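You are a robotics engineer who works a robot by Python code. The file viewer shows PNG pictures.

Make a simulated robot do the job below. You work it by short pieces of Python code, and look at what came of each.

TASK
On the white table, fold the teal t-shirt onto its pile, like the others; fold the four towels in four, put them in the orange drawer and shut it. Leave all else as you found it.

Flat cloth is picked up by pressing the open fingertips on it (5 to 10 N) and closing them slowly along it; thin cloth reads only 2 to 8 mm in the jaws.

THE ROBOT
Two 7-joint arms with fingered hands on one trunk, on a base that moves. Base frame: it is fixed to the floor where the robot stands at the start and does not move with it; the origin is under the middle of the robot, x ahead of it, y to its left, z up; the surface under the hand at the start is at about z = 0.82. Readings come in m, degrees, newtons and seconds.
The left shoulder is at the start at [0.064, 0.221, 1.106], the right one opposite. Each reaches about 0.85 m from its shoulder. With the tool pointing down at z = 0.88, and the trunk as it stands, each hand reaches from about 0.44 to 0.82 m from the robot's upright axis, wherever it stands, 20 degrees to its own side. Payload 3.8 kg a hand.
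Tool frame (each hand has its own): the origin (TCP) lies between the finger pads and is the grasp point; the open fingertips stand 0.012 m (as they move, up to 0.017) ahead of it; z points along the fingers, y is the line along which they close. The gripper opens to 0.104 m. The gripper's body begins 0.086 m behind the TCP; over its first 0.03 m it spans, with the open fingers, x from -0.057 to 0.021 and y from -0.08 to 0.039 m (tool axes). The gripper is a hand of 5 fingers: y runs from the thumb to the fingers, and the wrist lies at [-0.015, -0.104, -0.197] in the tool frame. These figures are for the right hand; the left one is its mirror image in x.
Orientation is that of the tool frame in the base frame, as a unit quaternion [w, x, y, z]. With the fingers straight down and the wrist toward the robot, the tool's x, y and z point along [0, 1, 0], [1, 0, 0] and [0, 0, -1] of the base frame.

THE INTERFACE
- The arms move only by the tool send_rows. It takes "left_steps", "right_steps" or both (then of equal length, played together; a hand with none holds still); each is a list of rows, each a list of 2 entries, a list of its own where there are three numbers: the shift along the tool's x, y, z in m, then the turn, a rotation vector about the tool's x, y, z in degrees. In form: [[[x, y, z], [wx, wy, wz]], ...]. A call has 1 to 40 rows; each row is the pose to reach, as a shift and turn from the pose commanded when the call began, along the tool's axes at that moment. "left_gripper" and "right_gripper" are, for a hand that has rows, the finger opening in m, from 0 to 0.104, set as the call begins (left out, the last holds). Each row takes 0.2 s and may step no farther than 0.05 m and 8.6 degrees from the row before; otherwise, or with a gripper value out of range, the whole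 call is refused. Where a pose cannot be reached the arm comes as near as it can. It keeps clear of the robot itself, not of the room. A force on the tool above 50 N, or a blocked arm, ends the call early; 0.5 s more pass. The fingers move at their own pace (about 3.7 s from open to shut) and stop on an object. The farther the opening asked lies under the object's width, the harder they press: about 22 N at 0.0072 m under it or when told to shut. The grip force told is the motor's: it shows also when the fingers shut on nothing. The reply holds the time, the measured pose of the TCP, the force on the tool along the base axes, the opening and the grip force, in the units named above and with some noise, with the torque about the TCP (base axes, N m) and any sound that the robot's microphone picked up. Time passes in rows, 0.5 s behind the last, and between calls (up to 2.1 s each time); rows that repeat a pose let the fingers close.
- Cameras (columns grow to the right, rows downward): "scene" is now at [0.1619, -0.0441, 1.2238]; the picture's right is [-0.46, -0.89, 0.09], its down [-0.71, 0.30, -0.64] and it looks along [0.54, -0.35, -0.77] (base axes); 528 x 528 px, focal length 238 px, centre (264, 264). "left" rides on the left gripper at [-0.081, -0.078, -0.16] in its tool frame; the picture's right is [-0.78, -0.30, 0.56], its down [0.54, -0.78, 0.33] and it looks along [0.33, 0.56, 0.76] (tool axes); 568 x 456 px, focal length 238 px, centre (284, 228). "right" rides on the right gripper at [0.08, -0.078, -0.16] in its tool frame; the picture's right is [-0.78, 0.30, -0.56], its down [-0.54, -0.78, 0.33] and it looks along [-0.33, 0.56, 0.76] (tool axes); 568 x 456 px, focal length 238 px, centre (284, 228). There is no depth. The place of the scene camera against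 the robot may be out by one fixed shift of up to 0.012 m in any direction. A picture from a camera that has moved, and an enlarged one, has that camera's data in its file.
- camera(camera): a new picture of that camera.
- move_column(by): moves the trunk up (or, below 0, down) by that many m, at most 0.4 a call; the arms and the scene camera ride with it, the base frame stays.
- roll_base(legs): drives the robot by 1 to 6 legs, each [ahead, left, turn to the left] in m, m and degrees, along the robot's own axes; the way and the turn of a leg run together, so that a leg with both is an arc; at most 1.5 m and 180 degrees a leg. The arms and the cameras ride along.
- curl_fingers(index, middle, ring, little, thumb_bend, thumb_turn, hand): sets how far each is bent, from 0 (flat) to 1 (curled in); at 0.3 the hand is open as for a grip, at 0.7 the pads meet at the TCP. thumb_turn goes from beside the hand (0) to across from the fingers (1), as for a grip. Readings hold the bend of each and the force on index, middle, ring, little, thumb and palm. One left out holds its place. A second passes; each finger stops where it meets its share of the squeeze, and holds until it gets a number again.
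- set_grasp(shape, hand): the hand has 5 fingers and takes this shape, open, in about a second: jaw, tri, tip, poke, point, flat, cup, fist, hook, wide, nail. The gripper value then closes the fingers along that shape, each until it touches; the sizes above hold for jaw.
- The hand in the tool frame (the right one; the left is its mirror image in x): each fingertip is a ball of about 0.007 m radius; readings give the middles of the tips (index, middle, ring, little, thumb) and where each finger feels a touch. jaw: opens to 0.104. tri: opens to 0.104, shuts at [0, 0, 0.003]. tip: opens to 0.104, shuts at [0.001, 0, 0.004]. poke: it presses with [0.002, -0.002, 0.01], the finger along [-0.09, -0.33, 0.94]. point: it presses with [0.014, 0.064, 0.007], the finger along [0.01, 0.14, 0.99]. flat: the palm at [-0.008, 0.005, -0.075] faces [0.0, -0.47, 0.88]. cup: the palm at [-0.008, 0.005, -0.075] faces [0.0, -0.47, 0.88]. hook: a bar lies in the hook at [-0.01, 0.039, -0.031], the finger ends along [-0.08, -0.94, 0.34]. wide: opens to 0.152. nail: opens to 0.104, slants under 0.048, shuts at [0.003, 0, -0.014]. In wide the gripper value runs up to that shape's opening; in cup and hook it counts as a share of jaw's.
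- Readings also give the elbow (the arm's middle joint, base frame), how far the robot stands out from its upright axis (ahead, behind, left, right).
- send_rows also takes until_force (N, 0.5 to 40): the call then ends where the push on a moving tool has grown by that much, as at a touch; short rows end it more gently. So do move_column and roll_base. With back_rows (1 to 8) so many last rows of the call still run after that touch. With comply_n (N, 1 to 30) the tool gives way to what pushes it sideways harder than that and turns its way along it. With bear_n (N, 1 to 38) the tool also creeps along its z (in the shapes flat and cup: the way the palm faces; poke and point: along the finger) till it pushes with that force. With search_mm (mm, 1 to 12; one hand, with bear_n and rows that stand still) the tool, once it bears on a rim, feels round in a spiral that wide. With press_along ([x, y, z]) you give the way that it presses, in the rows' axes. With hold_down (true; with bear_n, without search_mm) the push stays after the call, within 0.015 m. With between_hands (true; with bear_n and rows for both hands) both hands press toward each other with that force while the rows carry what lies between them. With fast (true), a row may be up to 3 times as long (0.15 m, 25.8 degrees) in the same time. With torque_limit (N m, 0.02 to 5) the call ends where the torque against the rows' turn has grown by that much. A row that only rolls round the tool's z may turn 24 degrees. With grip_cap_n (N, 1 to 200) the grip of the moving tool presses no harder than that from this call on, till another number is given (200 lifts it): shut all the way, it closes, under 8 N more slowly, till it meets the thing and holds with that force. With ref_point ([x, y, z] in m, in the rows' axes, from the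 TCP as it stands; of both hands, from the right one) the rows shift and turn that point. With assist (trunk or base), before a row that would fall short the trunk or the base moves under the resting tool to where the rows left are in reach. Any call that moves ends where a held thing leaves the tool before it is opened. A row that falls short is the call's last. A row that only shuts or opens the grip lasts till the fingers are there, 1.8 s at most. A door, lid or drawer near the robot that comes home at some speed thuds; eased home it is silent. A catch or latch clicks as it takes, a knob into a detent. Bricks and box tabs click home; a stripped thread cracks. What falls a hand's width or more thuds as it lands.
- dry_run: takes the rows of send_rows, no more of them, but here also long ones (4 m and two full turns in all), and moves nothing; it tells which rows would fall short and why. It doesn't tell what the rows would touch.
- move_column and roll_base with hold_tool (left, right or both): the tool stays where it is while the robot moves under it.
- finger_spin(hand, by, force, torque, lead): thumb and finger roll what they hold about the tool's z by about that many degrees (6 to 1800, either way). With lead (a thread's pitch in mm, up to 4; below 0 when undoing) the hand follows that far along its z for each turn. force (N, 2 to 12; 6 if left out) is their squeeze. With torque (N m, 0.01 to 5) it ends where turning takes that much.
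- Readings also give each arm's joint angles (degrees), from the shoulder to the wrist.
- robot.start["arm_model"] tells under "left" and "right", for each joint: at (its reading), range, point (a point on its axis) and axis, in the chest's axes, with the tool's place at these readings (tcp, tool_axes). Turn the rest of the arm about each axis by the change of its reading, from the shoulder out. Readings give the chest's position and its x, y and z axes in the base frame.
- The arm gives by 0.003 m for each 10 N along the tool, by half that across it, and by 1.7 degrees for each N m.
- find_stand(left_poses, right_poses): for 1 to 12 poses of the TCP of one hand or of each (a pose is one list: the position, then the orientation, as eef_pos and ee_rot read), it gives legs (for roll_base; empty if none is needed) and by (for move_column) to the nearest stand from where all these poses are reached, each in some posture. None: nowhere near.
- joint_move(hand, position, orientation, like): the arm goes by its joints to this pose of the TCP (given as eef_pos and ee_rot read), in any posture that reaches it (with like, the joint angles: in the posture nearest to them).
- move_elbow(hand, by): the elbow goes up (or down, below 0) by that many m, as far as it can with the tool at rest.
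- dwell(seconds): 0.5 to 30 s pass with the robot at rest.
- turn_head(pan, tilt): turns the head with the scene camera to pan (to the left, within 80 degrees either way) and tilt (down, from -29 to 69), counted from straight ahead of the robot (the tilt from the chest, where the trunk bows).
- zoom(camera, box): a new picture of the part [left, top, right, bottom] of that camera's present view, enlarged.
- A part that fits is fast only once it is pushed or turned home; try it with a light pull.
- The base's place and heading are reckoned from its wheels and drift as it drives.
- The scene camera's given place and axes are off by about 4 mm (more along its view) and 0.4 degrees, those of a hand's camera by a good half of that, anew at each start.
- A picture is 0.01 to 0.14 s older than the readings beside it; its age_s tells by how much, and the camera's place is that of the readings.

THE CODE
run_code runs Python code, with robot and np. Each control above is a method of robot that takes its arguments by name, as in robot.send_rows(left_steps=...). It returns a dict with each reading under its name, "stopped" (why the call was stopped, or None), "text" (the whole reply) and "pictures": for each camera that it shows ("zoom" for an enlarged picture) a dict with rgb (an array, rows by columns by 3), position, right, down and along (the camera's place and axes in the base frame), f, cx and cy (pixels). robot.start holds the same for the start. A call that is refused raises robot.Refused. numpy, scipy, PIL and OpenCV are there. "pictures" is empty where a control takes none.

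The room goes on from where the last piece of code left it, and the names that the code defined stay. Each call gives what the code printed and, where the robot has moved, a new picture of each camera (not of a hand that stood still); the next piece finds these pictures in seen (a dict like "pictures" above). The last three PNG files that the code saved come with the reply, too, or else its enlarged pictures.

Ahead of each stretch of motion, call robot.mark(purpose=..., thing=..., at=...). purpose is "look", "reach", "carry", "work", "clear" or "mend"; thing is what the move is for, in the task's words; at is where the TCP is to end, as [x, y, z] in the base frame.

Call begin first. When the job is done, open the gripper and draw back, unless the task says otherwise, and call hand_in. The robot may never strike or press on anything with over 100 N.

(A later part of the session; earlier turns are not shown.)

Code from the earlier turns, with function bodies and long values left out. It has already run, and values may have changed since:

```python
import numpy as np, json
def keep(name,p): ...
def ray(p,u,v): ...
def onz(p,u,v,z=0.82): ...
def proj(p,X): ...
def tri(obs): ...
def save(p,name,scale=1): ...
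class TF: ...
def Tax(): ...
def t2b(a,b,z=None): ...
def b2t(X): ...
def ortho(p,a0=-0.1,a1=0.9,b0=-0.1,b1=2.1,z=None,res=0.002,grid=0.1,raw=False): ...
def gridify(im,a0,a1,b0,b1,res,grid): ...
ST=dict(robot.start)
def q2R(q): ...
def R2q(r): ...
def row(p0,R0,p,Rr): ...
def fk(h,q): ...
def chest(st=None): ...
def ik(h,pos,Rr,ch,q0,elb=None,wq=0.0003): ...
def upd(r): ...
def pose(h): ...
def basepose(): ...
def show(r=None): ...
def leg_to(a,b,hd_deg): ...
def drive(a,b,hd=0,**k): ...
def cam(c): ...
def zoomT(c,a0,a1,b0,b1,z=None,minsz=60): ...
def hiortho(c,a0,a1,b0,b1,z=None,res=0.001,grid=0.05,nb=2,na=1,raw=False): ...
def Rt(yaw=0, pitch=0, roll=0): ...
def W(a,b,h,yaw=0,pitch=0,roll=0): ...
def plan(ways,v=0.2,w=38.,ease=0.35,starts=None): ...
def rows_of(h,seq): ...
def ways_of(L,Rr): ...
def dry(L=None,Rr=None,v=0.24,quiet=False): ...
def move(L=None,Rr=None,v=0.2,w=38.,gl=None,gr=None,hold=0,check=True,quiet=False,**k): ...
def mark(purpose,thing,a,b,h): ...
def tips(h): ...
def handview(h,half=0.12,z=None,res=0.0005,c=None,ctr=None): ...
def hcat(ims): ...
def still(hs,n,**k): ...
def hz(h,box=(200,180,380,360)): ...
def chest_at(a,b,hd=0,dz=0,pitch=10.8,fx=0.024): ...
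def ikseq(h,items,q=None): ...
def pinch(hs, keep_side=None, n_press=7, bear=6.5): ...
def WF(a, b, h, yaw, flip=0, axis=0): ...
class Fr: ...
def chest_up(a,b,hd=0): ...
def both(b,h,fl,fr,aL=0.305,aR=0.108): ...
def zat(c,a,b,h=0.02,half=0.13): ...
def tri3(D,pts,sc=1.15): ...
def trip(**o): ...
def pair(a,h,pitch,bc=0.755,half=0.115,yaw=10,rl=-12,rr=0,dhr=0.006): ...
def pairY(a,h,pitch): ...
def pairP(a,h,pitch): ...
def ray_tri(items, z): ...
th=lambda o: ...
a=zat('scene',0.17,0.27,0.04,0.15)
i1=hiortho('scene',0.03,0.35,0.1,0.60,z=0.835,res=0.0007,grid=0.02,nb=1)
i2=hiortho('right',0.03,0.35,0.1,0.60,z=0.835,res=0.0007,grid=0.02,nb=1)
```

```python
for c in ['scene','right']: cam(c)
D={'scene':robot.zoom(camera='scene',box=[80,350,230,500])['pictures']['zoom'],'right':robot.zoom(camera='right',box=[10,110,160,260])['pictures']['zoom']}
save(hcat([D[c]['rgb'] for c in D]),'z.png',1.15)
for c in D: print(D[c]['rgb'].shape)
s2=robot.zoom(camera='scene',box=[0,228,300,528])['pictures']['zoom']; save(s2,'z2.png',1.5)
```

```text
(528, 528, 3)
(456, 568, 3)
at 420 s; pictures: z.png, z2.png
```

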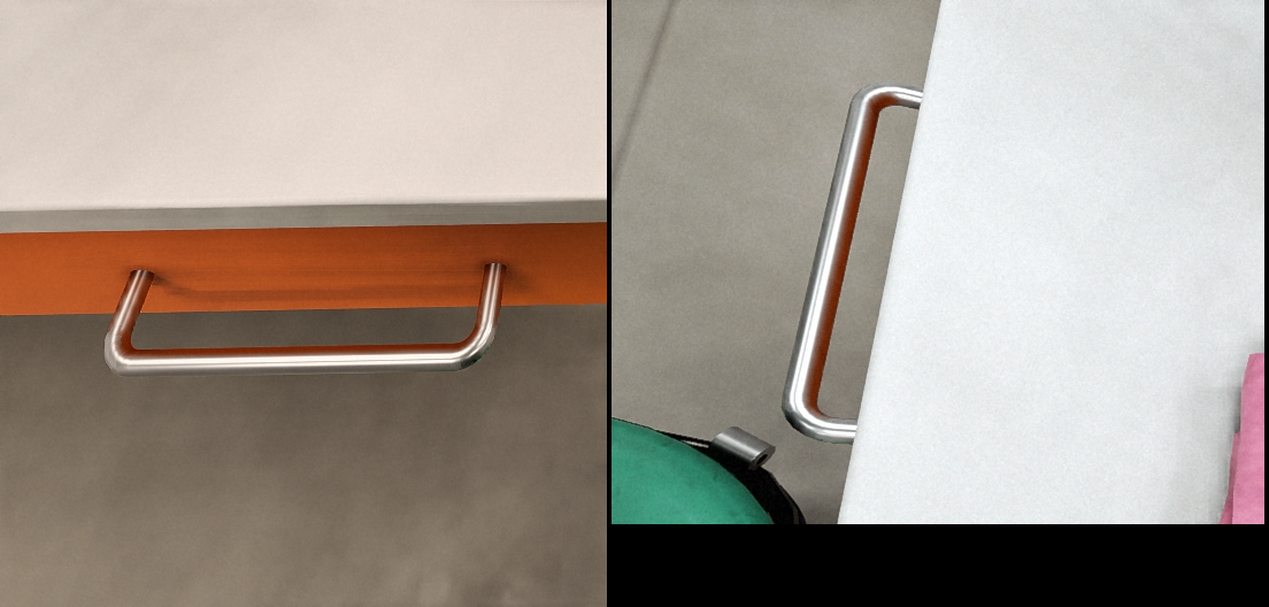

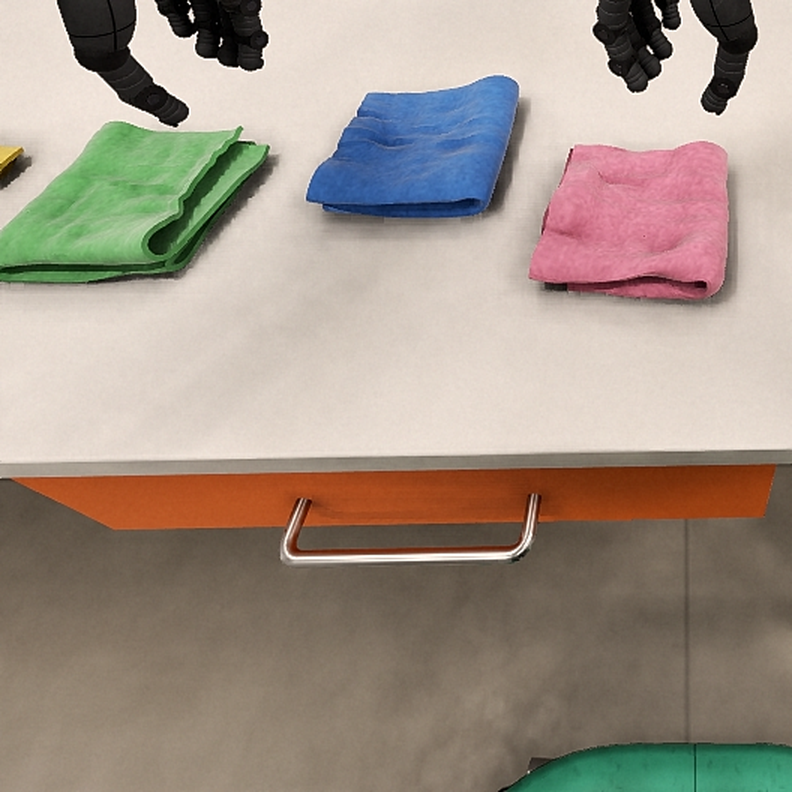

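```python
print('L corner',tri3(D,{'scene':(111,363),'right':(867,91)}))
print('R corner',tri3(D,{'scene':(484,357),'right':(794,426)}))
def on_a(p,u,v,a0):
    o,d=ray(p,u,v); o2=b2t(o); d2=b2t(o+d)-o2; return o2+d2*(a0-o2[0])/d2[0]
print('edge scene',b2t(onz(D['scene'],300/1.15,205/1.15,0.82)).round(4),'edge right',b2t(onz(D['right'],897/1.15-532,230/1.15,0.82)).round(4))
for a0 in (0.0,0.01,0.02):
    print(a0,'post L',on_a(D['scene'],142/1.15,273/1.15,a0).round(3),'post R',on_a(D['scene'],495/1.15,266/1.15,a0).round(3),
      'BL',on_a(s2,112/1.5,529/1.5,a0).round(3),'BR',on_a(s2,766/1.5,517/1.5,a0).round(3),'TL',on_a(s2,14/1.5,478/1.5,a0).round(3),'TR',on_a(s2,775/1.5,464/1.5,a0).round(3))
print({k:ST[k] for k in ST if 'stand' in k or 'out' in k})
print(list(ST.keys()))
```

```text
L corner (array([-0.034,  0.503, -0.082]), [array([10.1,  5.4]), array([  5.3, -10. ])])
R corner (array([-0.032,  0.346, -0.079]), [array([5.2, 1.7]), array([ 2.8, -6.1])])
edge scene [0.001  0.4144 0.82  ] edge right [-0.0042  0.3888  0.82  ]
0.0 post L [0.    0.508 0.743] post R [0.    0.349 0.751] BL [0.    0.678 0.68 ] BR [0.    0.187 0.702] TL [0.    0.675 0.788] TR [0.    0.189 0.807]
0.01 post L [0.01  0.527 0.709] post R [0.01  0.356 0.717] BL [0.01  0.708 0.642] BR [0.01  0.184 0.665] TL [0.01  0.705 0.757] TR [0.01  0.186 0.777]
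0.02 post L [0.02  0.545 0.675] post R [0.02  0.364 0.683] BL [0.02  0.738 0.603] BR [0.02  0.18  0.628] TL [0.02  0.735 0.726] TR [0.02  0.182 0.747]
{'stands out': [0.56, 0.38, 0.58, 0.44], "left joints allow a turn about the tool's z of": [180.0, -160.0], "right joints allow a turn about the tool's z of": [190.0, -160.0]}
['stopped', 'text', 'time_s', 'left_eef_pos', 'left_ee_rot', 'left_force', 'left_torque', 'left_opening', 'left_finger_force', 'left_shape', 'left_bend', 'left_finger forces', 'left_fingertips', 'left_joint angles', 'left_elbow', 'right_eef_pos', 'right_ee_rot', 'right_force', 'right_torque', 'right_opening', 'right_finger_force', 'right_shape', 'right_bend', 'right_finger forces', 'right_fingertips', 'right_joint angles', 'right_elbow', 'trunk travel left (down, up)', 'robot x, y, heading', 'stands out', 'chest position', 'chest axes', 'head pan, tilt', 'pictures', 'arm_model', "left joints allow a turn about the tool's z of", "right joints allow a turn about the tool's z of", 'left_mean force', 'right_mean force', 'right_touch', 'left_touch']
at 420 s; pictures: none, as the robot has not moved
```

```python
HB=np.array([-0.01,0.039,-0.031])
def hookpose(a,b,z,phi=50,yaw=0):
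    Rr=Rt(yaw,phi); return (t2b(a,b,z)-Rr.apply(HB),Rr)
q0=[70,55,-70,125,50,-70,60]
for ba,bb in [(-0.72,0.58),(-0.76,0.58),(-0.76,0.62)]:
  for phi in (40,55):
    print('base',ba,bb,'phi',phi)
    ch=chest_at(ba,bb)
    ikseq('right',[(ch,hookpose(a,0.425,0.738,phi)) for a in (-0.036,-0.15,-0.26,-0.36)],q0)
```

```text
base -0.72 0.58 phi 40
r [-0.046  0.435  0.689] [ 59.  33. -86.  76. -38. -47. 114.] 0.0 0.0 elb [-0.46  0.22  0.93]
r [-0.16   0.435  0.689] [ 51.  46. -89. 100. -42. -61. 112.] 0.0 0.0 elb [-0.51  0.17  0.93]
r [-0.27   0.435  0.689] [ 43.  53. -94. 115. -51. -74. 113.] 0.0 0.0 elb [-0.55  0.14  0.94]
r [-0.37   0.435  0.689] [  34.   56. -101.  123.  -62.  -84.  113.] 0.0 0.0 elb [-0.59  0.13  0.93]
base -0.72 0.58 phi 55
r [-0.033  0.435  0.688] [  66.   25. -108.   61.  -49.  -62.  141.] 0.0 0.0 elb [-0.43  0.26  0.94]
r [-0.147  0.435  0.688] [  63.   37. -111.   88.  -52.  -77.  133.] 0.0 0.0 elb [-0.47  0.2   0.94]
r [-0.257  0.435  0.688] [  57.   44. -116.  103.  -59.  -90.  128.] 0.0 0.0 elb [-0.5   0.18  0.94]
r [-0.357  0.435  0.688] [  50.   46. -122.  111.  -68. -102.  124.] 0.0 0.0 elb [-0.53  0.17  0.92]
base -0.76 0.58 phi 40
r [-0.046  0.435  0.689] [ 62.  27. -86.  64. -38. -41. 117.] 0.0 0.0 elb [-0.48  0.25  0.94]
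r [-0.16   0.435  0.689] [ 55.  42. -89.  92. -40. -57. 113.] 0.0 0.0 elb [-0.53  0.19  0.94]
r [-0.27   0.435  0.689] [ 47.  51. -93. 110. -47. -70. 113.] 0.0 0.0 elb [-0.58  0.15  0.94]
r [-0.37   0.435  0.689] [ 39.  55. -99. 121. -57. -81. 114.] 0.0 0.0 elb [-0.61  0.14  0.94]
base -0.76 0.58 phi 55
r [-0.033  0.435  0.688] [  69.   17. -113.   47.  -47.  -57.  148.] 0.0 0.0 elb [-0.46  0.3   0.94]
r [-0.147  0.435  0.688] [  68.   33. -115.   80.  -47.  -74.  137.] 0.0 0.0 elb [-0.49  0.22  0.95]
r [-0.257  0.435  0.688] [  63.   40. -120.   98.  -53.  -88.  131.] 0.0 0.0 elb [-0.52  0.19  0.95]
r [-0.357  0.435  0.688] [  57.   43. -125.  108.  -61. -100.  127.] 0.0 0.0 elb [-0.54  0.18  0.93]
base -0.76 0.62 phi 40
r [-0.046  0.435  0.689] [ 60.  32. -84.  65. -41. -38. 119.] 0.0 0.0 elb [-0.49  0.27  0.94]
r [-0.16   0.435  0.689] [ 53.  47. -86.  93. -42. -53. 115.] 0.0 0.0 elb [-0.55  0.2   0.94]
r [-0.27   0.435  0.689] [ 44.  57. -90. 111. -49. -65. 116.] 0.0 0.0 elb [-0.6   0.17  0.95]
r [-0.37   0.435  0.689] [ 36.  63. -96. 122. -60. -76. 118.] 0.0 0.0 elb [-0.63  0.15  0.96]
base -0.76 0.62 phi 55
r [-0.033  0.435  0.688] [  69.   22. -113.   48.  -50.  -56.  152.] 0.0 0.0 elb [-0.46  0.32  0.95]
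r [-0.147  0.435  0.688] [  68.   38. -116.   81.  -50.  -72.  140.] 0.0 0.0 elb [-0.5   0.24  0.96]
r [-0.257  0.435  0.688] [  63.   47. -119.   99.  -56.  -85.  134.] 0.0 0.0 elb [-0.53  0.21  0.96]
r [-0.357  0.435  0.688] [  56.   50. -124.  109.  -65.  -97.  131.] 0.0 0.0 elb [-0.56  0.19  0.95]
at 420 s; pictures: none, as the robot has not moved
```

```python
robot.mark(purpose='reach',thing='orange drawer',at=[round(float(x),3) for x in hookpose(-0.036,0.425,0.738,45)[0]])
r=drive(-0.70,0.59)
r=upd(robot.set_grasp(shape='hook',hand='right')); print(r['text'])
```

```text
L T [-0.2012  0.9171  0.97  ] F [-0.3, 0.0, 0.9] open 0.0389 grip 0.0 [0.0, 0.1, 0.0, 0.0, 0.0, 0.1] elb [-0.59  1.11  1.11] q [87, 86, -65, 118, 83, -66, 19]
R T [-0.2203  0.6071  0.9798] F [-0.2, 0.2, -0.1] open 0.0363 grip 0.0 [0.1, 0.0, 0.1, 0.0, 0.1, 0.0] elb [-0.39  0.22  1.08] q [94, 37, -69, 109, 84, -71, 9]
base T [-0.696  0.595] hd -0.3 chest [-0.674  0.595  1.111] pitch 11.0 travel [-0.186, 0.27] t 423.8
time_s: 425.4
left_eef_pos: [0.4004, 0.2788, 0.9701]
left_ee_rot: [-0.001, 0.891, 0.455, 0.002]
left_force: [-0.3, 0.1, 0.6]
left_torque: [0.0, -0.03, 0.0]
left_opening: 0.0389
left_finger_force: 0.1
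left_shape: jaw
left_bend: [0.54, 0.55, 0.55, 0.55, 0.56, 1.0]
left_finger forces: [0.0, 0.0, 0.0, 0.0, 0.0, 0.0]
left_fingertips: [[-0.0053, 0.0268, 0.0045], [0.0106, 0.0273, 0.0042], [0.0282, 0.0273, 0.0003], [0.0426, 0.0286, -0.0121], [0.0002, -0.0279, 0.0025]]
left_joint angles: [87.2, 86.0, -64.7, 118.3, 82.9, -65.5, 19.1]
left_elbow: [0.1088, 0.5931, 1.1051]
right_eef_pos: [0.2711, -0.0035, 0.9802]
right_ee_rot: [0.002, 0.412, 0.911, -0.003]
right_force: [-0.3, 0.2, 0.2]
right_torque: [-0.05, -0.02, -0.03]
right_opening: 0.04
right_finger_force: 0.0
right_shape: hook
right_bend: [0.59, 0.51, 0.54, 0.63, 0.75, 0.15]
right_finger forces: [0.0, 0.0, 0.1, 0.1, 0.1, 0.0]
right_fingertips: [[0.0089, 0.033, -0.0156], [-0.0109, 0.0384, -0.0089], [-0.0279, 0.0341, -0.0146], [-0.0473, 0.0252, -0.0286], [0.0486, 0.0502, -0.043]]
right_joint angles: [93.5, 36.6, -69.3, 109.0, 83.7, -70.9, 8.7]
right_elbow: [-0.022, -0.304, 1.081]
trunk travel left (down, up): [-0.186, 0.27]
robot x, y, heading: [-0.1773, 0.1555, -21.3]
stands out: [0.56, 0.38, 0.58, 0.44]
chest position: [-0.1566, 0.1484, 1.1112]
chest axes: [[0.9155, -0.3542, -0.1908], [0.3608, 0.9326, -0.0001], [0.178, -0.0688, 0.9816]]
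head pan, tilt: [0.0, 29.9]
at 425 s; pictures: scene, right, left
```

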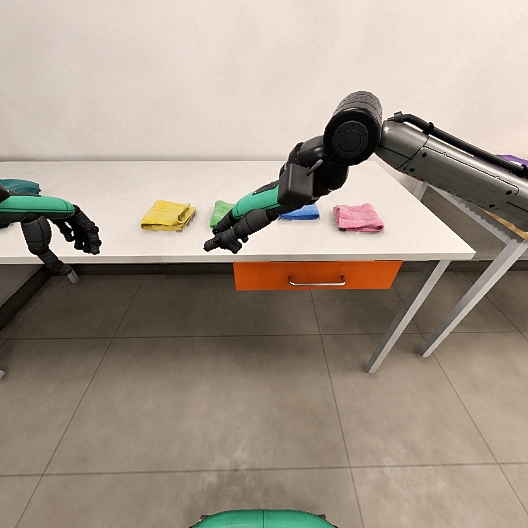

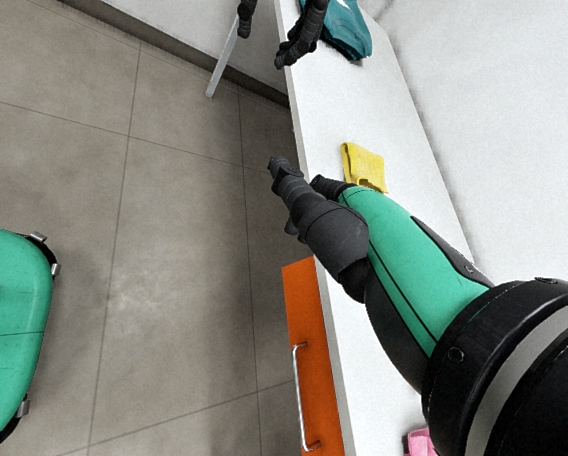

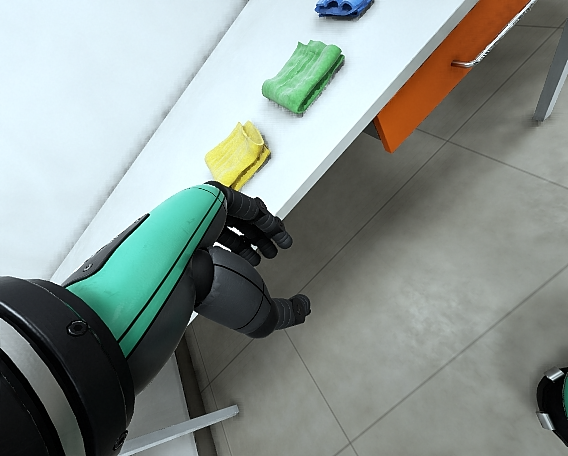

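```python
for c in ['scene','left','right']: cam(c)
D={'scene':robot.zoom(camera='scene',box=[273,238,361,326])['pictures']['zoom'],'right':robot.zoom(camera='right',box=[240,330,390,456])['pictures']['zoom'],'left':robot.zoom(camera='left',box=[430,0,550,96])['pictures']['zoom']}
save(hcat([D[c]['rgb'] for c in D]),'z.png',1.15)
for c in D: print(D[c]['rgb'].shape,b2t(D[c]['position']).round(3))
s2=robot.zoom(camera='scene',box=[220,170,420,370])['pictures']['zoom']; save(s2,'z2.png',1.5)
```

```text
(528, 528, 3) [-0.516  0.596  1.236]
(456, 568, 3) [-0.329  0.576  1.14 ]
(456, 568, 3) [-0.298  0.86   1.131]
at 425 s; pictures: z.png, z2.png
```

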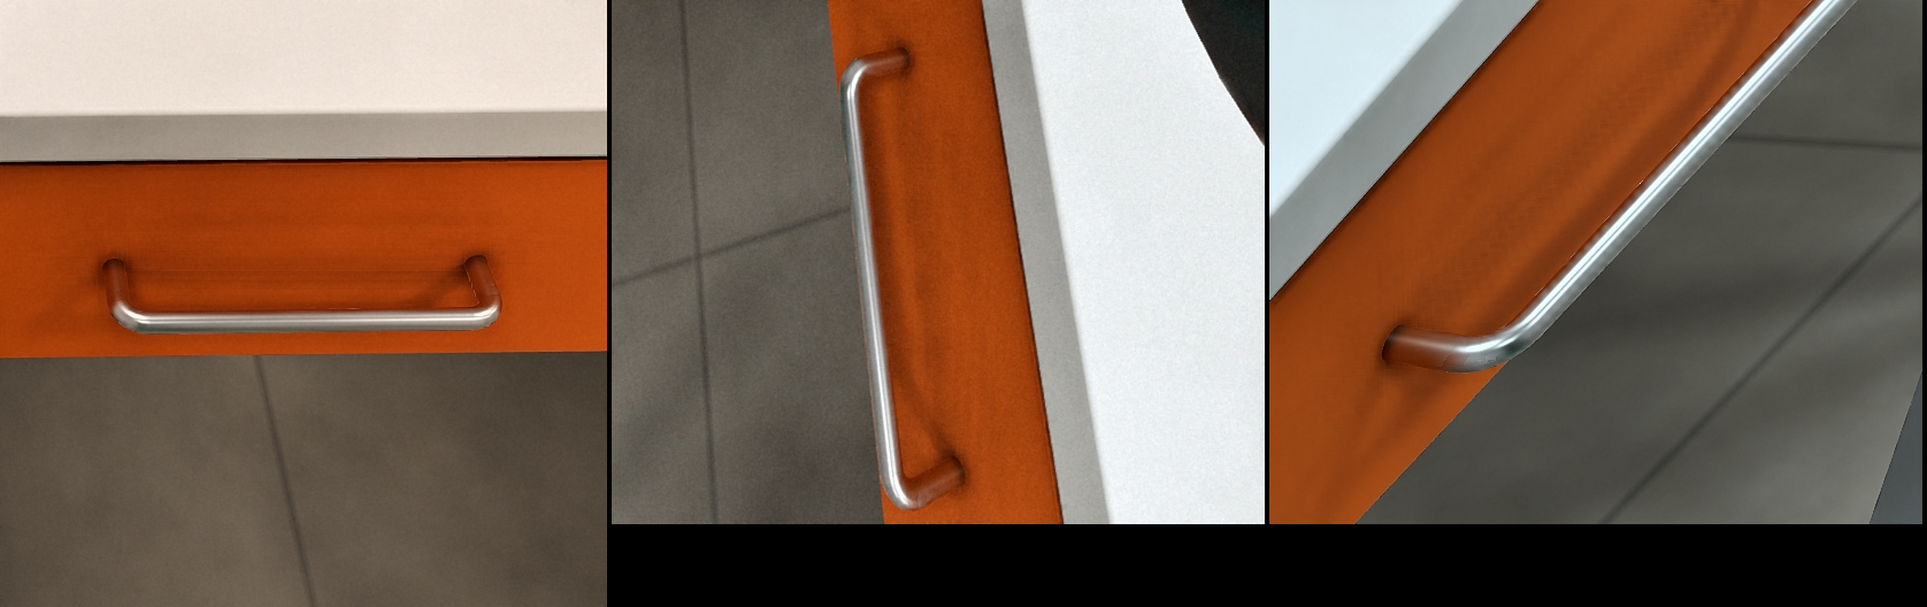

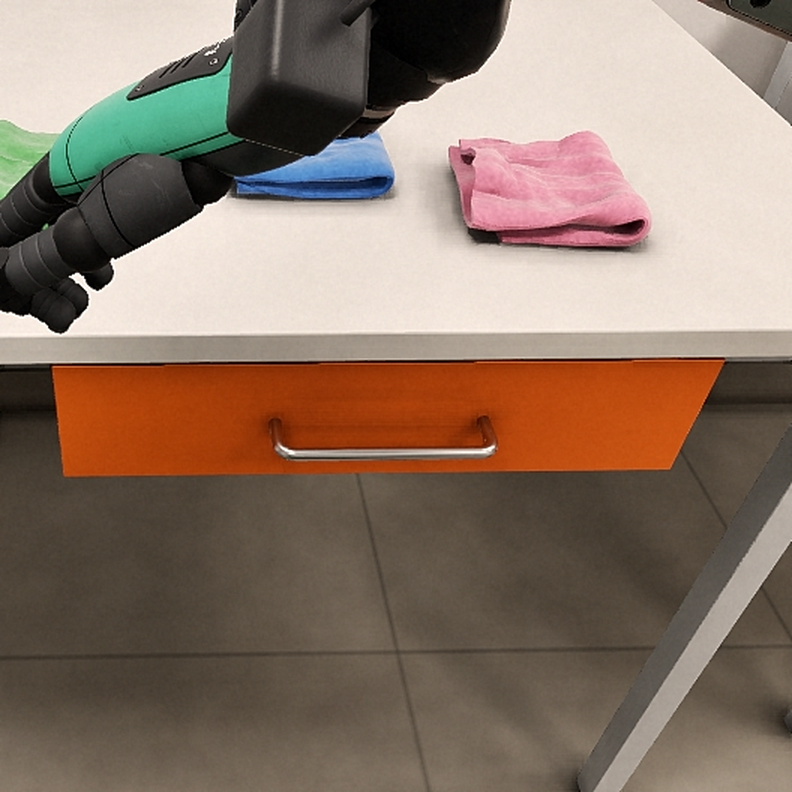

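```python
print('L corner',tri3(D,{'scene':(121,324),'right':(847,71),'left':(1497,360)}))
print('L post',tri3(D,{'scene':(113,268),'right':(901,57),'left':(1397,343)}))
print('R corner',tri3(D,{'scene':(495,319),'right':(893,507)}))
print('R post',tri3(D,{'scene':(476,265),'right':(953,470)}))
for c,(u,v) in {'scene':(300,113),'right':(1065-612,260),'left':(1380-1270,115)}.items():
    print(c,'edge',b2t(onz(D[c],u/1.15,v/1.15,0.82)).round(4))
for a0 in (0.0,0.006):
    print(a0,'BL',on_a(s2,63/1.5,477/1.5,a0).round(3),'BR',on_a(s2,671/1.5,469/1.5,a0).round(3),'TL',on_a(s2,52/1.5,366/1.5,a0).round(3),'TR',on_a(s2,724/1.5,359/1.5,a0).round(3))
```

```text
L corner (array([-0.029,  0.515, -0.092]), [array([3.6, 7.4]), array([ 9.8, -6.6]), array([7.2, 0.2])])
L post (array([ 0.004,  0.516, -0.092]), [array([2.8, 8.4]), array([10.6, -5.9]), array([6.8, 0.1])])
R corner (array([-0.068,  0.377, -0.045]), [array([-0.3,  0.1]), array([0.3, 0.4])])
R post (array([-0.037,  0.377, -0.046]), [array([-1.8,  1.1]), array([1.5, 2.4])])
scene edge [0.0051 0.4474 0.82  ]
right edge [-0.0085  0.4476  0.82  ]
left edge [-0.0043  0.5325  0.82  ]
0.0 BL [0.    0.684 0.678] BR [0.    0.198 0.686] TL [0.    0.683 0.795] TR [0.    0.2   0.801]
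0.006 BL [0.006 0.685 0.671] BR [0.006 0.194 0.68 ] TL [0.006 0.684 0.79 ] TR [0.006 0.195 0.796]
at 425 s; pictures: none, as the robot has not moved
```

```python
MT=np.array([-0.011,0.038,-0.009])
def hp(a,b,z,phi=62,yaw=0):
    Rr=Rt(yaw,phi); return (t2b(a,b,z)-Rr.apply(MT),Rr)
wp=[hp(-0.15,0.50,0.87,35,28),hp(-0.06,0.44,0.785,60,2),hp(-0.04,0.437,0.77)]
print(dry(None,wp+[hp(-0.017,0.437,0.76),hp(-0.017,0.437,0.722),hp(-0.30,0.437,0.722)]))
```

```text
DRY 20 right hand would fall short: row 19, 20 (row 19: the arm would meet the robot's body; short by 0.015 m and 0.0 degrees; no clear posture reaches the last pose from here; it does with the base 0.071 m ahead and 0.071 to the left; it does with the tool turned by [8.0, 8.0, 9.0] degrees about the base axes; with assist the robot looks for a place from which the rows are in reach)
False
at 425 s; pictures: scene
```

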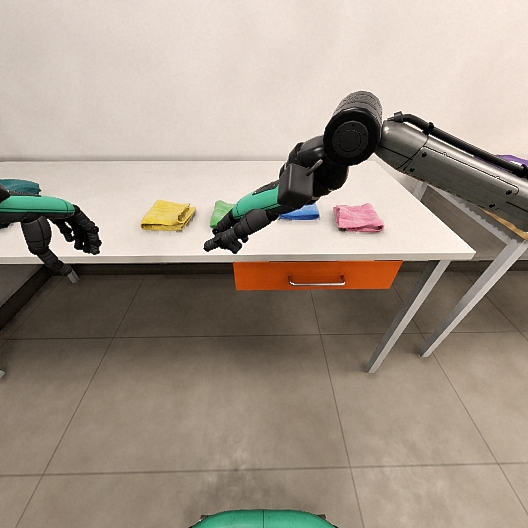

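```python
for phi,yaw,b in [(62,0,0.42),(55,0,0.42),(55,5,0.42),(60,5,0.42),(48,5,0.42)]:
    wp=[hp(-0.15,0.50,0.87,35,28),hp(-0.06,b+0.003,0.785,phi-2,yaw+2),hp(-0.04,b,0.77,phi,yaw)]
    print(phi,yaw,b); dry(None,wp+[hp(-0.017,b,0.76,phi,yaw),hp(-0.017,b,0.722,phi,yaw),hp(-0.34,b,0.722,phi,yaw)])
```

```text
62 0 0.42
DRY 21 right hand would fall short: row 19, 20, 21 (row 19: the arm would meet the robot's body; short by 0.013 m and 0.0 degrees; no clear posture reaches the last pose from here; it does with the base 0.071 m ahead and 0.071 to the left; it does with the tool turned by [8.0, 8.0, 9.0] degrees about the base axes; with assist the robot looks for a place from which the rows are in reach)
55 0 0.42
DRY 20 right hand would fall short: row 18, 19, 20 (row 18: the arm would meet the robot's body; short by 0.013 m and 0.0 degrees; the last pose is in reach with the trunk moved by -0.1 m; with assist the robot looks for a place from which the rows are in reach)
55 5 0.42
DRY 20 right hand would fall short: row 19, 20 (row 19: the arm would meet the robot's body; short by 0.034 m and 0.0 degrees; the last pose is in reach with the trunk moved by -0.05 m; with assist the robot looks for a place from which the rows are in reach)
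60 5 0.42
DRY 20 right hand would fall short: row 19, 20 (row 19: the arm would meet the robot's body; short by 0.032 m and 0.0 degrees; the last pose is in reach with the trunk moved by -0.1 m; with assist the robot looks for a place from which the rows are in reach)
48 5 0.42
DRY 20 every row is in reach
at 425 s; pictures: scene
```

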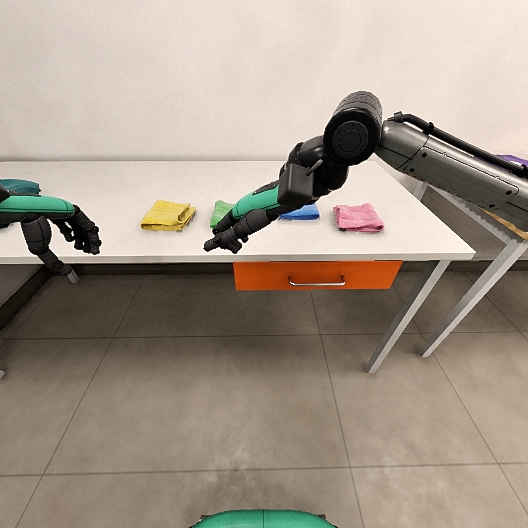

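```python
PH,YW,HBb=60,3,0.428
robot.mark(purpose='reach',thing='orange drawer',at=[round(float(x),3) for x in hp(-0.017,HBb,0.722,PH,YW)[0]])
r=upd(robot.curl_fingers(hand='right',little=0.42)); print(ST['right_fingertips'],ST['right_bend'])
wp=[hp(-0.15,0.50,0.87,35,28),hp(-0.06,HBb+0.003,0.785,PH-2,YW+2),hp(-0.04,HBb,0.768,PH,YW)]
Dprev=D
r=move(None,wp,v=0.2)
print(tips('right').round(4))
cam('right'); D={'scene':zat('scene',-0.03,0.435,-0.08,0.13),'right':zat('right',-0.03,0.435,-0.08,0.13)}
save(hcat([D[c]['rgb'] for c in D]),'z.png',1.15)
```

```text
[[0.0076, 0.0339, -0.0169], [-0.0107, 0.0368, -0.0101], [-0.0281, 0.0313, -0.0163], [-0.0438, 0.0102, -0.0211], [0.0491, 0.048, -0.0422]] [0.59, 0.52, 0.58, 0.72, 0.76, 0.13]
L T [-0.2016  0.9176  0.9702] F [-0.1, 0.4, 0.5] open 0.0389 grip 0.0 [0.0, 0.0, 0.0, 0.0, 0.0, 0.1] elb [-0.59  1.11  1.11] q [87, 86, -65, 118, 83, -66, 19]
R T [-0.0514  0.4388  0.7302] F [-0.4, 0.1, 0.2] open 0.0355 grip 0.0 [0.0, 0.0, 0.1, 0.0, 0.1, 0.0] elb [-0.54  0.25  0.85] q [28, 29, -47, 79, -91, -39, 128]
base T [-0.696  0.595] hd -0.3 chest [-0.675  0.596  1.111] pitch 11.0 travel [-0.186, 0.27] t 430.0
[[-0.0494  0.4465  0.768 ]
 [-0.0412  0.4286  0.7671]
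 [-0.0485  0.4108  0.7655]
 [-0.0382  0.3923  0.772 ]
 [-0.0663  0.4872  0.7929]]
at 430 s; pictures: scene, right, z.png
```

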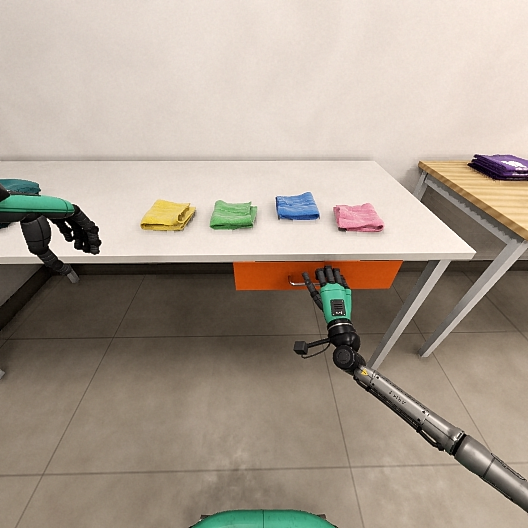

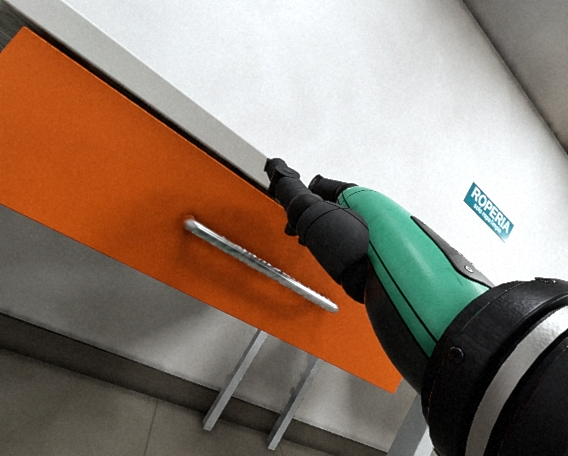

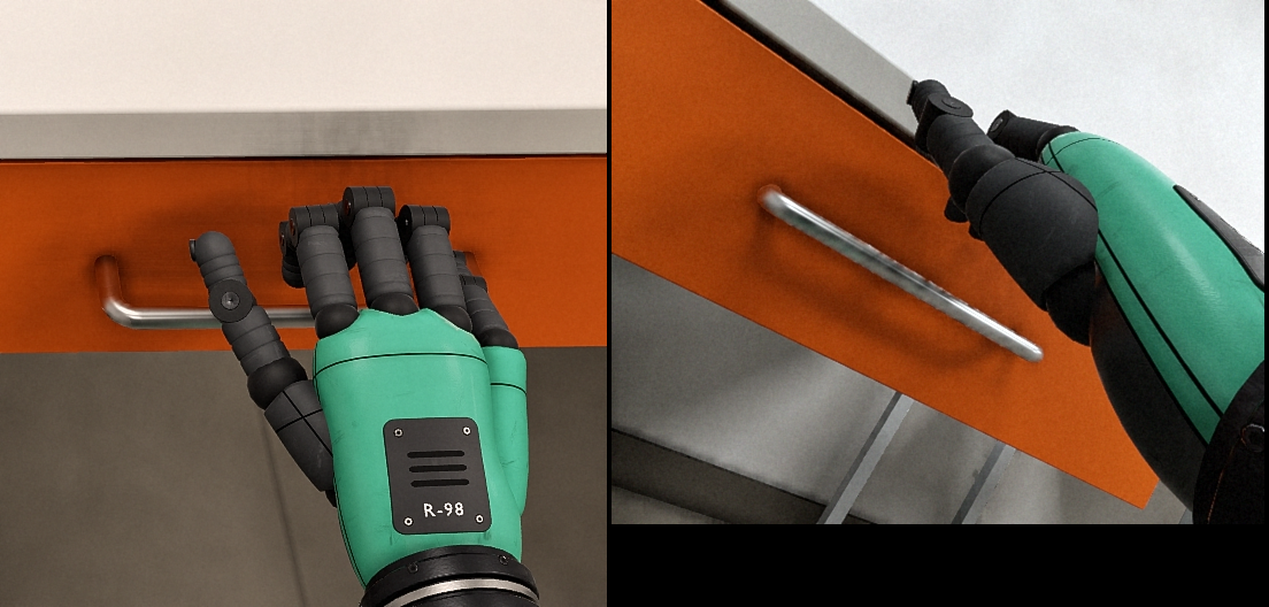

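```python
DD={'now':D['right'],'prev':Dprev['right'],'left':Dprev['left'],'scene':D['scene']}
def T3(**o):
    X,e=tri([(DD[k],u/1.15-off,v/1.15) for k,(u,v,off) in o.items()]); return b2t(X).round(4),np.round(e,1).tolist()
print('L corner',T3(now=(772,201,532),prev=(847,71,532)))
print('L corner+left',T3(now=(772,201,532),prev=(847,71,532),left=(1497,360,1104)))
print('L corner+scene',T3(now=(772,201,532),scene=(114,320,0)))
print('R corner',T3(now=(1037,356,532),prev=(893,507,532)))
print('L post',T3(now=(769,195,532),prev=(901,57,532)))
print(ST['right_fingertips'],ST['right_bend'])
print(b2t(D['right']['position']))
```

```text
L corner (array([-0.0345,  0.5141,  0.7248]), [[4.3, 1.6], [-1.0, -4.3]])
L corner+left (array([-0.0294,  0.514 ,  0.7242]), [[4.6, 2.0], [6.1, -5.6], [8.2, 6.6]])
L corner+scene (array([-0.0207,  0.5158,  0.7233]), [[1.8, 0.6], [-1.8, 0.3]])
R corner (array([-0.0303,  0.3539,  0.7258]), [[6.1, 4.0], [3.3, -11.4]])
L post (array([-0.0015,  0.5166,  0.7237]), [[6.1, 2.2], [-1.8, -6.7]])
[[0.0076, 0.0339, -0.0169], [-0.0107, 0.0368, -0.0101], [-0.0281, 0.0313, -0.0163], [-0.0471, 0.0416, -0.0115], [0.0491, 0.048, -0.0422]] [0.6, 0.52, 0.58, 0.44, 0.76, 0.13]
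[-0.23286396  0.50967377  0.7429    ]
at 430 s; pictures: none, as the robot has not moved
```

```python
r=move(None,[hp(-0.018,HBb+0.002,0.752,PH,YW),hp(-0.0115,HBb+0.002,0.738,PH,YW),hp(-0.0115,HBb+0.002,0.714,PH,YW)],v=0.04,until_force=5)
print(tips('right').round(4),ST['right_touch'] if 'right_touch' in r else None)
cam('right'); D={'scene':zat('scene',-0.03,0.435,-0.08,0.13),'right':zat('right',-0.03,0.435,-0.09,0.10)}
save(hcat([D[c]['rgb'] for c in D]),'z.png',1.15)
```

```text
STOPPED: stopped in row 11 (right hand): the force on the tool changed by as much as was asked; the commanded pose now lies on the row's line, as far along as the tool got
L T [-0.2025  0.9177  0.9702] F [-0.2, 0.5, 0.6] open 0.0389 grip 0.0 [0.0, 0.0, 0.0, 0.0, 0.0, 0.1] elb [-0.59  1.11  1.11] q [87, 86, -65, 118, 83, -66, 19]
R T [-0.0226  0.4409  0.6901] F [0.6, -1.4, 8.1] open 0.0355 grip 4.1 [0.0, 0.6, 0.0, 8.3, 0.1, 0.0] elb [-0.5   0.28  0.86] q [36, 23, -53, 60, -100, -42, 142]
base T [-0.696  0.595] hd -0.3 chest [-0.675  0.596  1.111] pitch 11.0 travel [-0.186, 0.27] t 433.4
[[-0.0209  0.4489  0.7279]
 [-0.0125  0.4311  0.7271]
 [-0.0196  0.4132  0.7256]
 [-0.0095  0.3937  0.733 ]
 [-0.0383  0.4897  0.7523]] [None, [-0.0106, 0.0571, -0.0095], None, [-0.0478, 0.0306, -0.0318], None]
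at 433 s; pictures: scene, right, z.png
```

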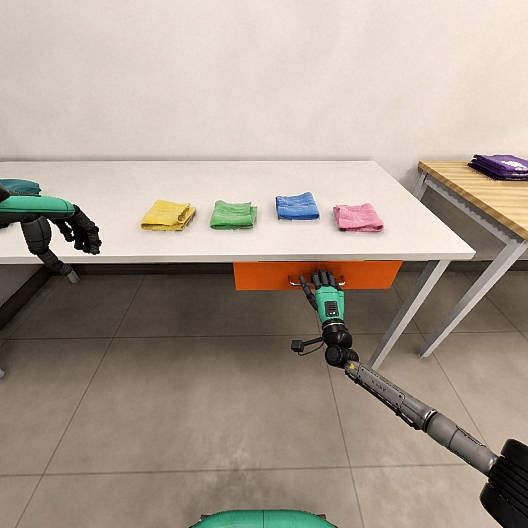

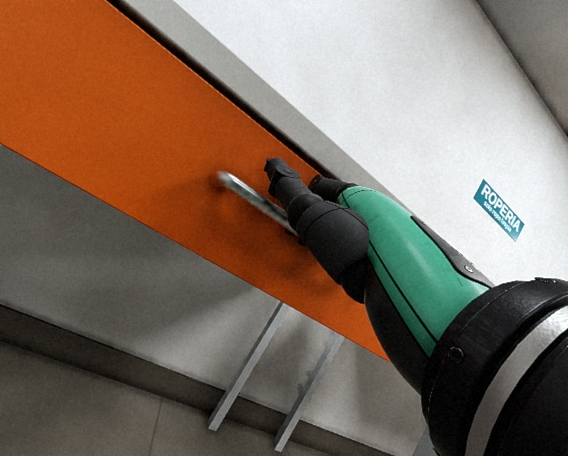

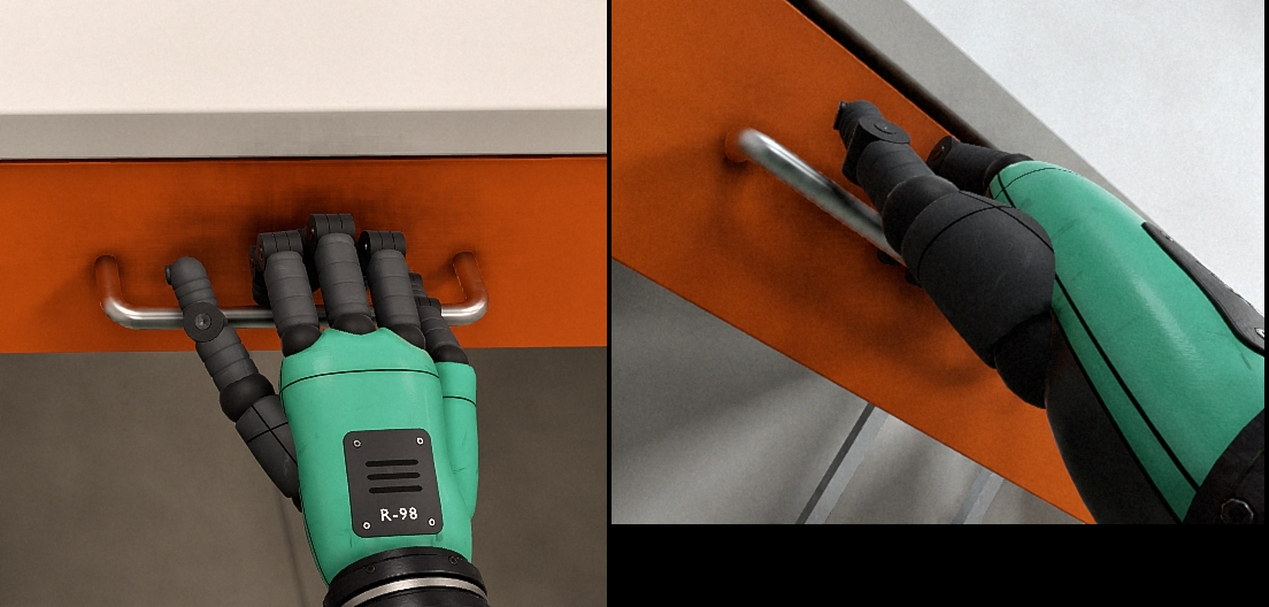

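```python
r=upd(robot.curl_fingers(hand='right',little=0.2))
r=move(None,[hp(-0.0125,HBb+0.002,0.715,PH,YW)],v=0.03,until_force=5)
print(tips('right').round(4),r.get('right_touch'))
```

```text
L T [-0.2016  0.9177  0.9699] F [-0.2, 0.3, 0.6] open 0.0389 grip 0.1 [0.0, 0.1, 0.1, 0.0, 0.0, 0.1] elb [-0.59  1.11  1.11] q [87, 86, -65, 118, 83, -66, 19]
R T [-0.0244  0.4401  0.6777] F [-0.1, 0.1, 0.1] open 0.0355 grip 0.1 [0.1, 0.0, 0.0, 0.0, 0.1, 0.0] elb [-0.5   0.29  0.86] q [37, 21, -54, 58, -101, -43, 144]
base T [-0.696  0.595] hd -0.3 chest [-0.675  0.596  1.111] pitch 11.0 travel [-0.186, 0.27] t 435.7
[[-0.0225  0.4478  0.7155]
 [-0.0142  0.4299  0.7146]
 [-0.0214  0.4121  0.7129]
 [-0.0102  0.3908  0.7439]
 [-0.0395  0.4885  0.7404]] None
at 436 s; pictures: scene, right
```

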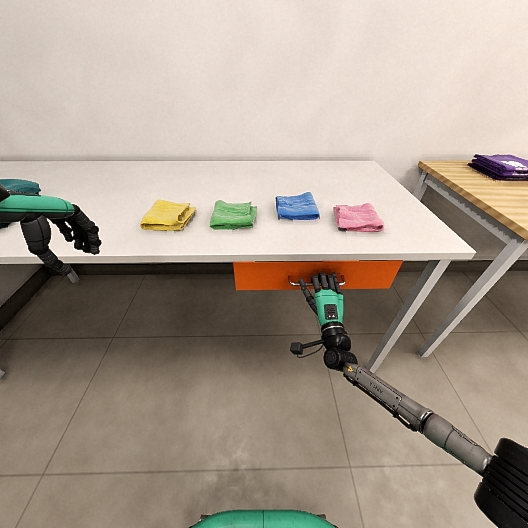

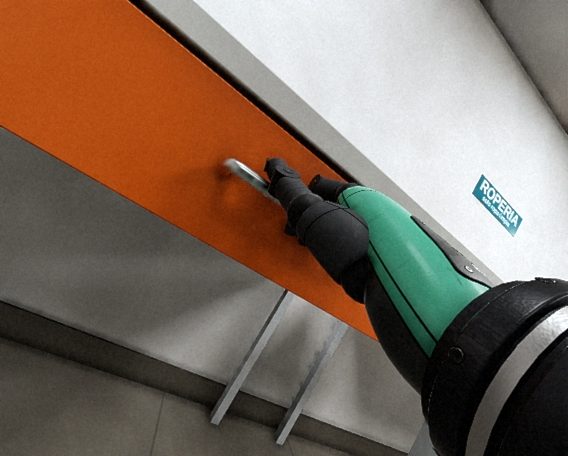

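```python
robot.mark(purpose='work',thing='orange drawer',at=[round(float(x),3) for x in hp(-0.22,HBb,0.715,PH,YW)[0]])
r=move(None,[hp(-0.22,HBb+0.002,0.715,PH,YW)],v=0.08)
print(tips('right').round(4),r.get('right_touch'))
s2=zat('scene',-0.1,0.435,-0.08,0.32); save(s2,'z2.png',1.6)
```

```text
L T [-0.2005  0.9174  0.9698] F [-0.5, 0.1, 0.8] open 0.0389 grip 0.0 [0.1, 0.0, 0.0, 0.0, 0.0, 0.1] elb [-0.59  1.11  1.11] q [87, 86, -65, 118, 83, -66, 19]
R T [-0.226   0.4387  0.6784] F [9.7, -7.5, 1.1] open 0.0355 grip 6.4 [7.1, 0.0, 5.2, 0.0, 0.0, 0.0] elb [-0.64  0.21  0.86] q [6, 40, -52, 97, -98, -56, 129]
base T [-0.696  0.595] hd -0.3 chest [-0.673  0.596  1.111] pitch 11.1 travel [-0.186, 0.27] t 439.0
[[-0.2208  0.4466  0.7177]
 [-0.2153  0.4283  0.7151]
 [-0.2204  0.41    0.714 ]
 [-0.2108  0.3891  0.7441]
 [-0.2401  0.4867  0.7416]] [[0.0088, 0.0418, -0.0234], None, [-0.0299, 0.0451, -0.0274], None, None]
at 439 s; pictures: scene, right, z2.png
```

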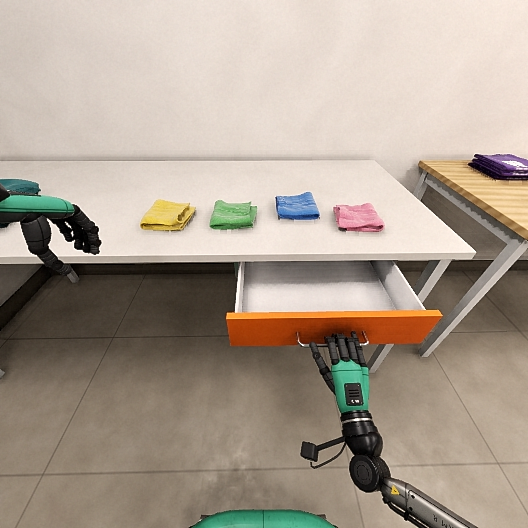

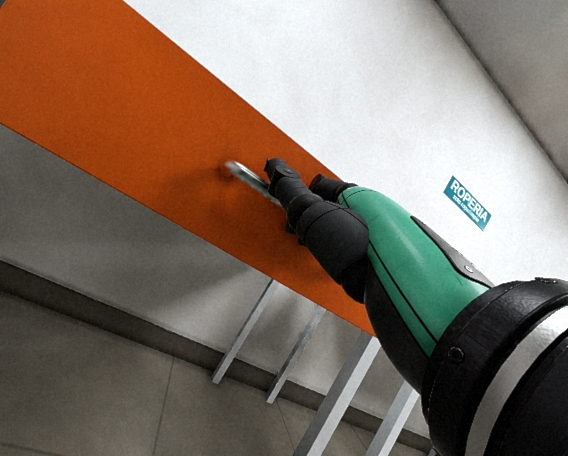

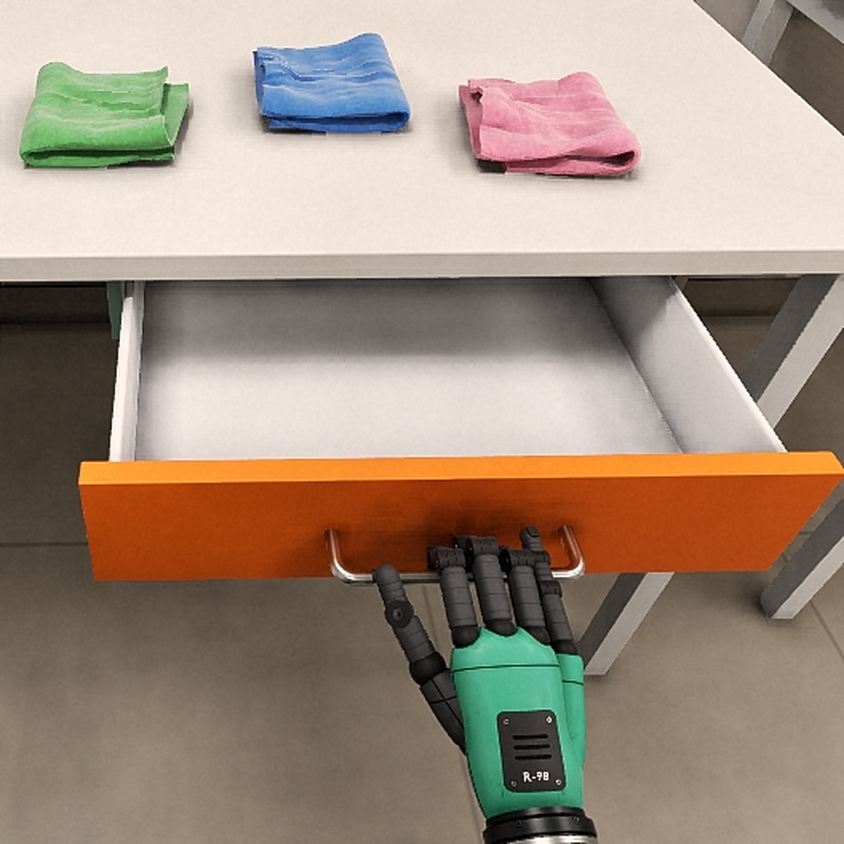

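```python
sc=1.6
def S(u,v): return (s2,u/sc,v/sc)
def on_b(p,u,v,b0):
    o,d=ray(p,u,v); o2=b2t(o); d2=b2t(o+d)-o2; return o2+d2*(b0-o2[1])/d2[1]
for nm,(u,v) in dict(FTL=(79,485),FTR=(843,474),FTLb=(81,463),FTRb=(831,451)).items(): print(nm,b2t(onz(*S(u,v),0.789)).round(3))
for nm,(u,v) in dict(FBL=(94,580),FBR=(771,571)).items(): print(nm,on_a(*S(u,v),-0.192).round(3))
for z in (0.785,0.775,0.765,0.755):
    print(z,'wallL out',b2t(onz(*S(109,460),z)).round(3),'in',b2t(onz(*S(122,460),z)).round(3),'wallR in',b2t(onz(*S(775,452),z)).round(3),'out',b2t(onz(*S(787,452),z)).round(3),'far in',b2t(onz(*S(668,277),z)).round(3))
for z in (0.69,0.68,0.67):
    print(z,'floorL',b2t(onz(*S(135,459),z)).round(3),b2t(onz(*S(145,283),z)).round(3),'floorR',b2t(onz(*S(681,452),z)).round(3),b2t(onz(*S(592,279),z)).round(3))
```

```text
FTL [-0.191  0.68   0.789]
FTR [-0.183  0.189  0.789]
FTLb [-0.173  0.681  0.789]
FTRb [-0.165  0.186  0.789]
FBL [-0.192  0.681  0.677]
FBR [-0.192  0.196  0.687]
0.785 wallL out [-0.168  0.663  0.785] in [-0.168  0.655  0.785] wallR in [-0.162  0.22   0.785] out [-0.162  0.212  0.785] far in [0.018 0.218 0.785]
0.775 wallL out [-0.16   0.665  0.775] in [-0.16   0.656  0.775] wallR in [-0.154  0.212  0.775] out [-0.154  0.204  0.775] far in [0.03  0.209 0.775]
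0.765 wallL out [-0.152  0.666  0.765] in [-0.152  0.657  0.765] wallR in [-0.147  0.204  0.765] out [-0.147  0.195  0.765] far in [0.042 0.201 0.765]
0.755 wallL out [-0.145  0.668  0.755] in [-0.145  0.659  0.755] wallR in [-0.139  0.195  0.755] out [-0.139  0.187  0.755] far in [0.054 0.193 0.755]
0.69 floorL [-0.094  0.657  0.69 ] [0.123 0.662 0.69 ] floorR [-0.088  0.217  0.69 ] [0.128 0.215 0.69 ]
0.68 floorL [-0.086  0.658  0.68 ] [0.134 0.663 0.68 ] floorR [-0.08  0.21  0.68] [0.14  0.208 0.68 ]
0.67 floorL [-0.078  0.659  0.67 ] [0.146 0.664 0.67 ] floorR [-0.072  0.203  0.67 ] [0.151 0.201 0.67 ]
at 439 s; pictures: none, as the robot has not moved
```

```python
def tst(h,ch,items,q0):
    q=np.array(q0,float)
    for nm,ps in items:
        q,e,er,el=ik(h,ps[0],ps[1],ch,q,wq=0.003)
        print(' ',h[0],nm,q.round(0),'err',round(e,3),round(er,1),'elb',b2t(el).round(2))
qR=[77,50,-63,93,105,-75,-50]; qL=[77,50,-63,93,105,-75,-50]
print(Rt(90,0,15).apply([0,0,1]),Rt(90,0,-15).apply([0,0,1]), t2b(1,0,0)-t2b(0,0,0))
for ba,bb in [(-0.54,0.58)]:
    ch=chest_at(ba,bb); print('base',ba,bb)
    for ro in (0,12):
        tst('right',ch,[('blue r%d'%ro,W(0.235,0.445,0.018,90,4,-ro)),('pink',W(0.165,0.25,0.018,90,4,-ro))],qR)
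        tst('left',ch,[('green r%d'%ro,W(0.18,0.735,0.018,-90,4,ro)),('yellow',W(0.18,0.945,0.018,-90,4,ro))],qL)
    tst('right',ch,[('back',W(-0.07,0.31,-0.11,90,-5)),('front hi',W(-0.21,0.40,0.0,90,0)),('front',W(-0.21,0.31,-0.11,90,-5))],qR)
    tst('left',ch,[('back',W(-0.07,0.56,-0.11,-90,-5)),('front hi',W(-0.21,0.47,0.0,-90,0)),('front',W(-0.21,0.56,-0.11,-90,-5))],qL)
```

```text
[-0.24155427  0.09294532 -0.96592583] [ 0.24155427 -0.09294532 -0.96592583] [ 0.93329403 -0.35911314  0.        ]
base -0.54 0.58
  r blue r0 [ 91.   7. -63.  11. 104. -70. -93.] err 0.05 15.4 elb [-0.19  0.35  1.07]
  r pink [  91.   24.  -62.   11.  104.  -86. -106.] err 0.034 10.9 elb [-0.2   0.26  1.07]
  l green r0 [ 91.   9. -62.  11. 103. -79. -94.] err 0.025 7.9 elb [-0.19  0.82  1.07]
  l yellow [  91.   26.  -56.   11.   97.  -84. -108.] err 0.046 14.6 elb [-0.21  0.91  1.07]
  r blue r12 [  91.    8.  -68.   11.  110.  -65. -100.] err 0.032 9.6 elb [-0.19  0.35  1.07]
  r pink [  91.   25.  -66.   11.  112.  -82. -113.] err 0.017 5.4 elb [-0.2   0.26  1.07]
  l green r12 [  91.   10.  -63.   11.  105.  -75. -101.] err 0.007 2.1 elb [-0.19  0.83  1.07]
  l yellow [  90.   27.  -56.   11.  101.  -80. -115.] err 0.029 9.1 elb [-0.21  0.91  1.07]
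  r back [ 60.  63. -68.  90. 104. -64. -76.] err 0.0 0.0 elb [-0.35  0.11  1.01]
  r front hi [ 61.  85. -67. 133. 105. -54. -53.] err 0.0 0.0 elb [-0.43  0.07  1.08]
  r front [ 52.  86. -74. 119. 104. -48. -73.] err 0.0 0.0 elb [-0.44  0.07  1.07]
  l back [ 67.  28. -78.  88.  80. -58. -38.] err 0.0 0.0 elb [-0.25  0.91  0.96]
  l front hi [ 68.  24. -76. 118.  65. -65.  -4.] err 0.0 0.0 elb [-0.24  0.9   0.96]
  l front [ 60.  39. -83. 117.  61. -56. -15.] err 0.0 0.0 elb [-0.29  0.96  0.95]
at 439 s; pictures: none, as the robot has not moved
```

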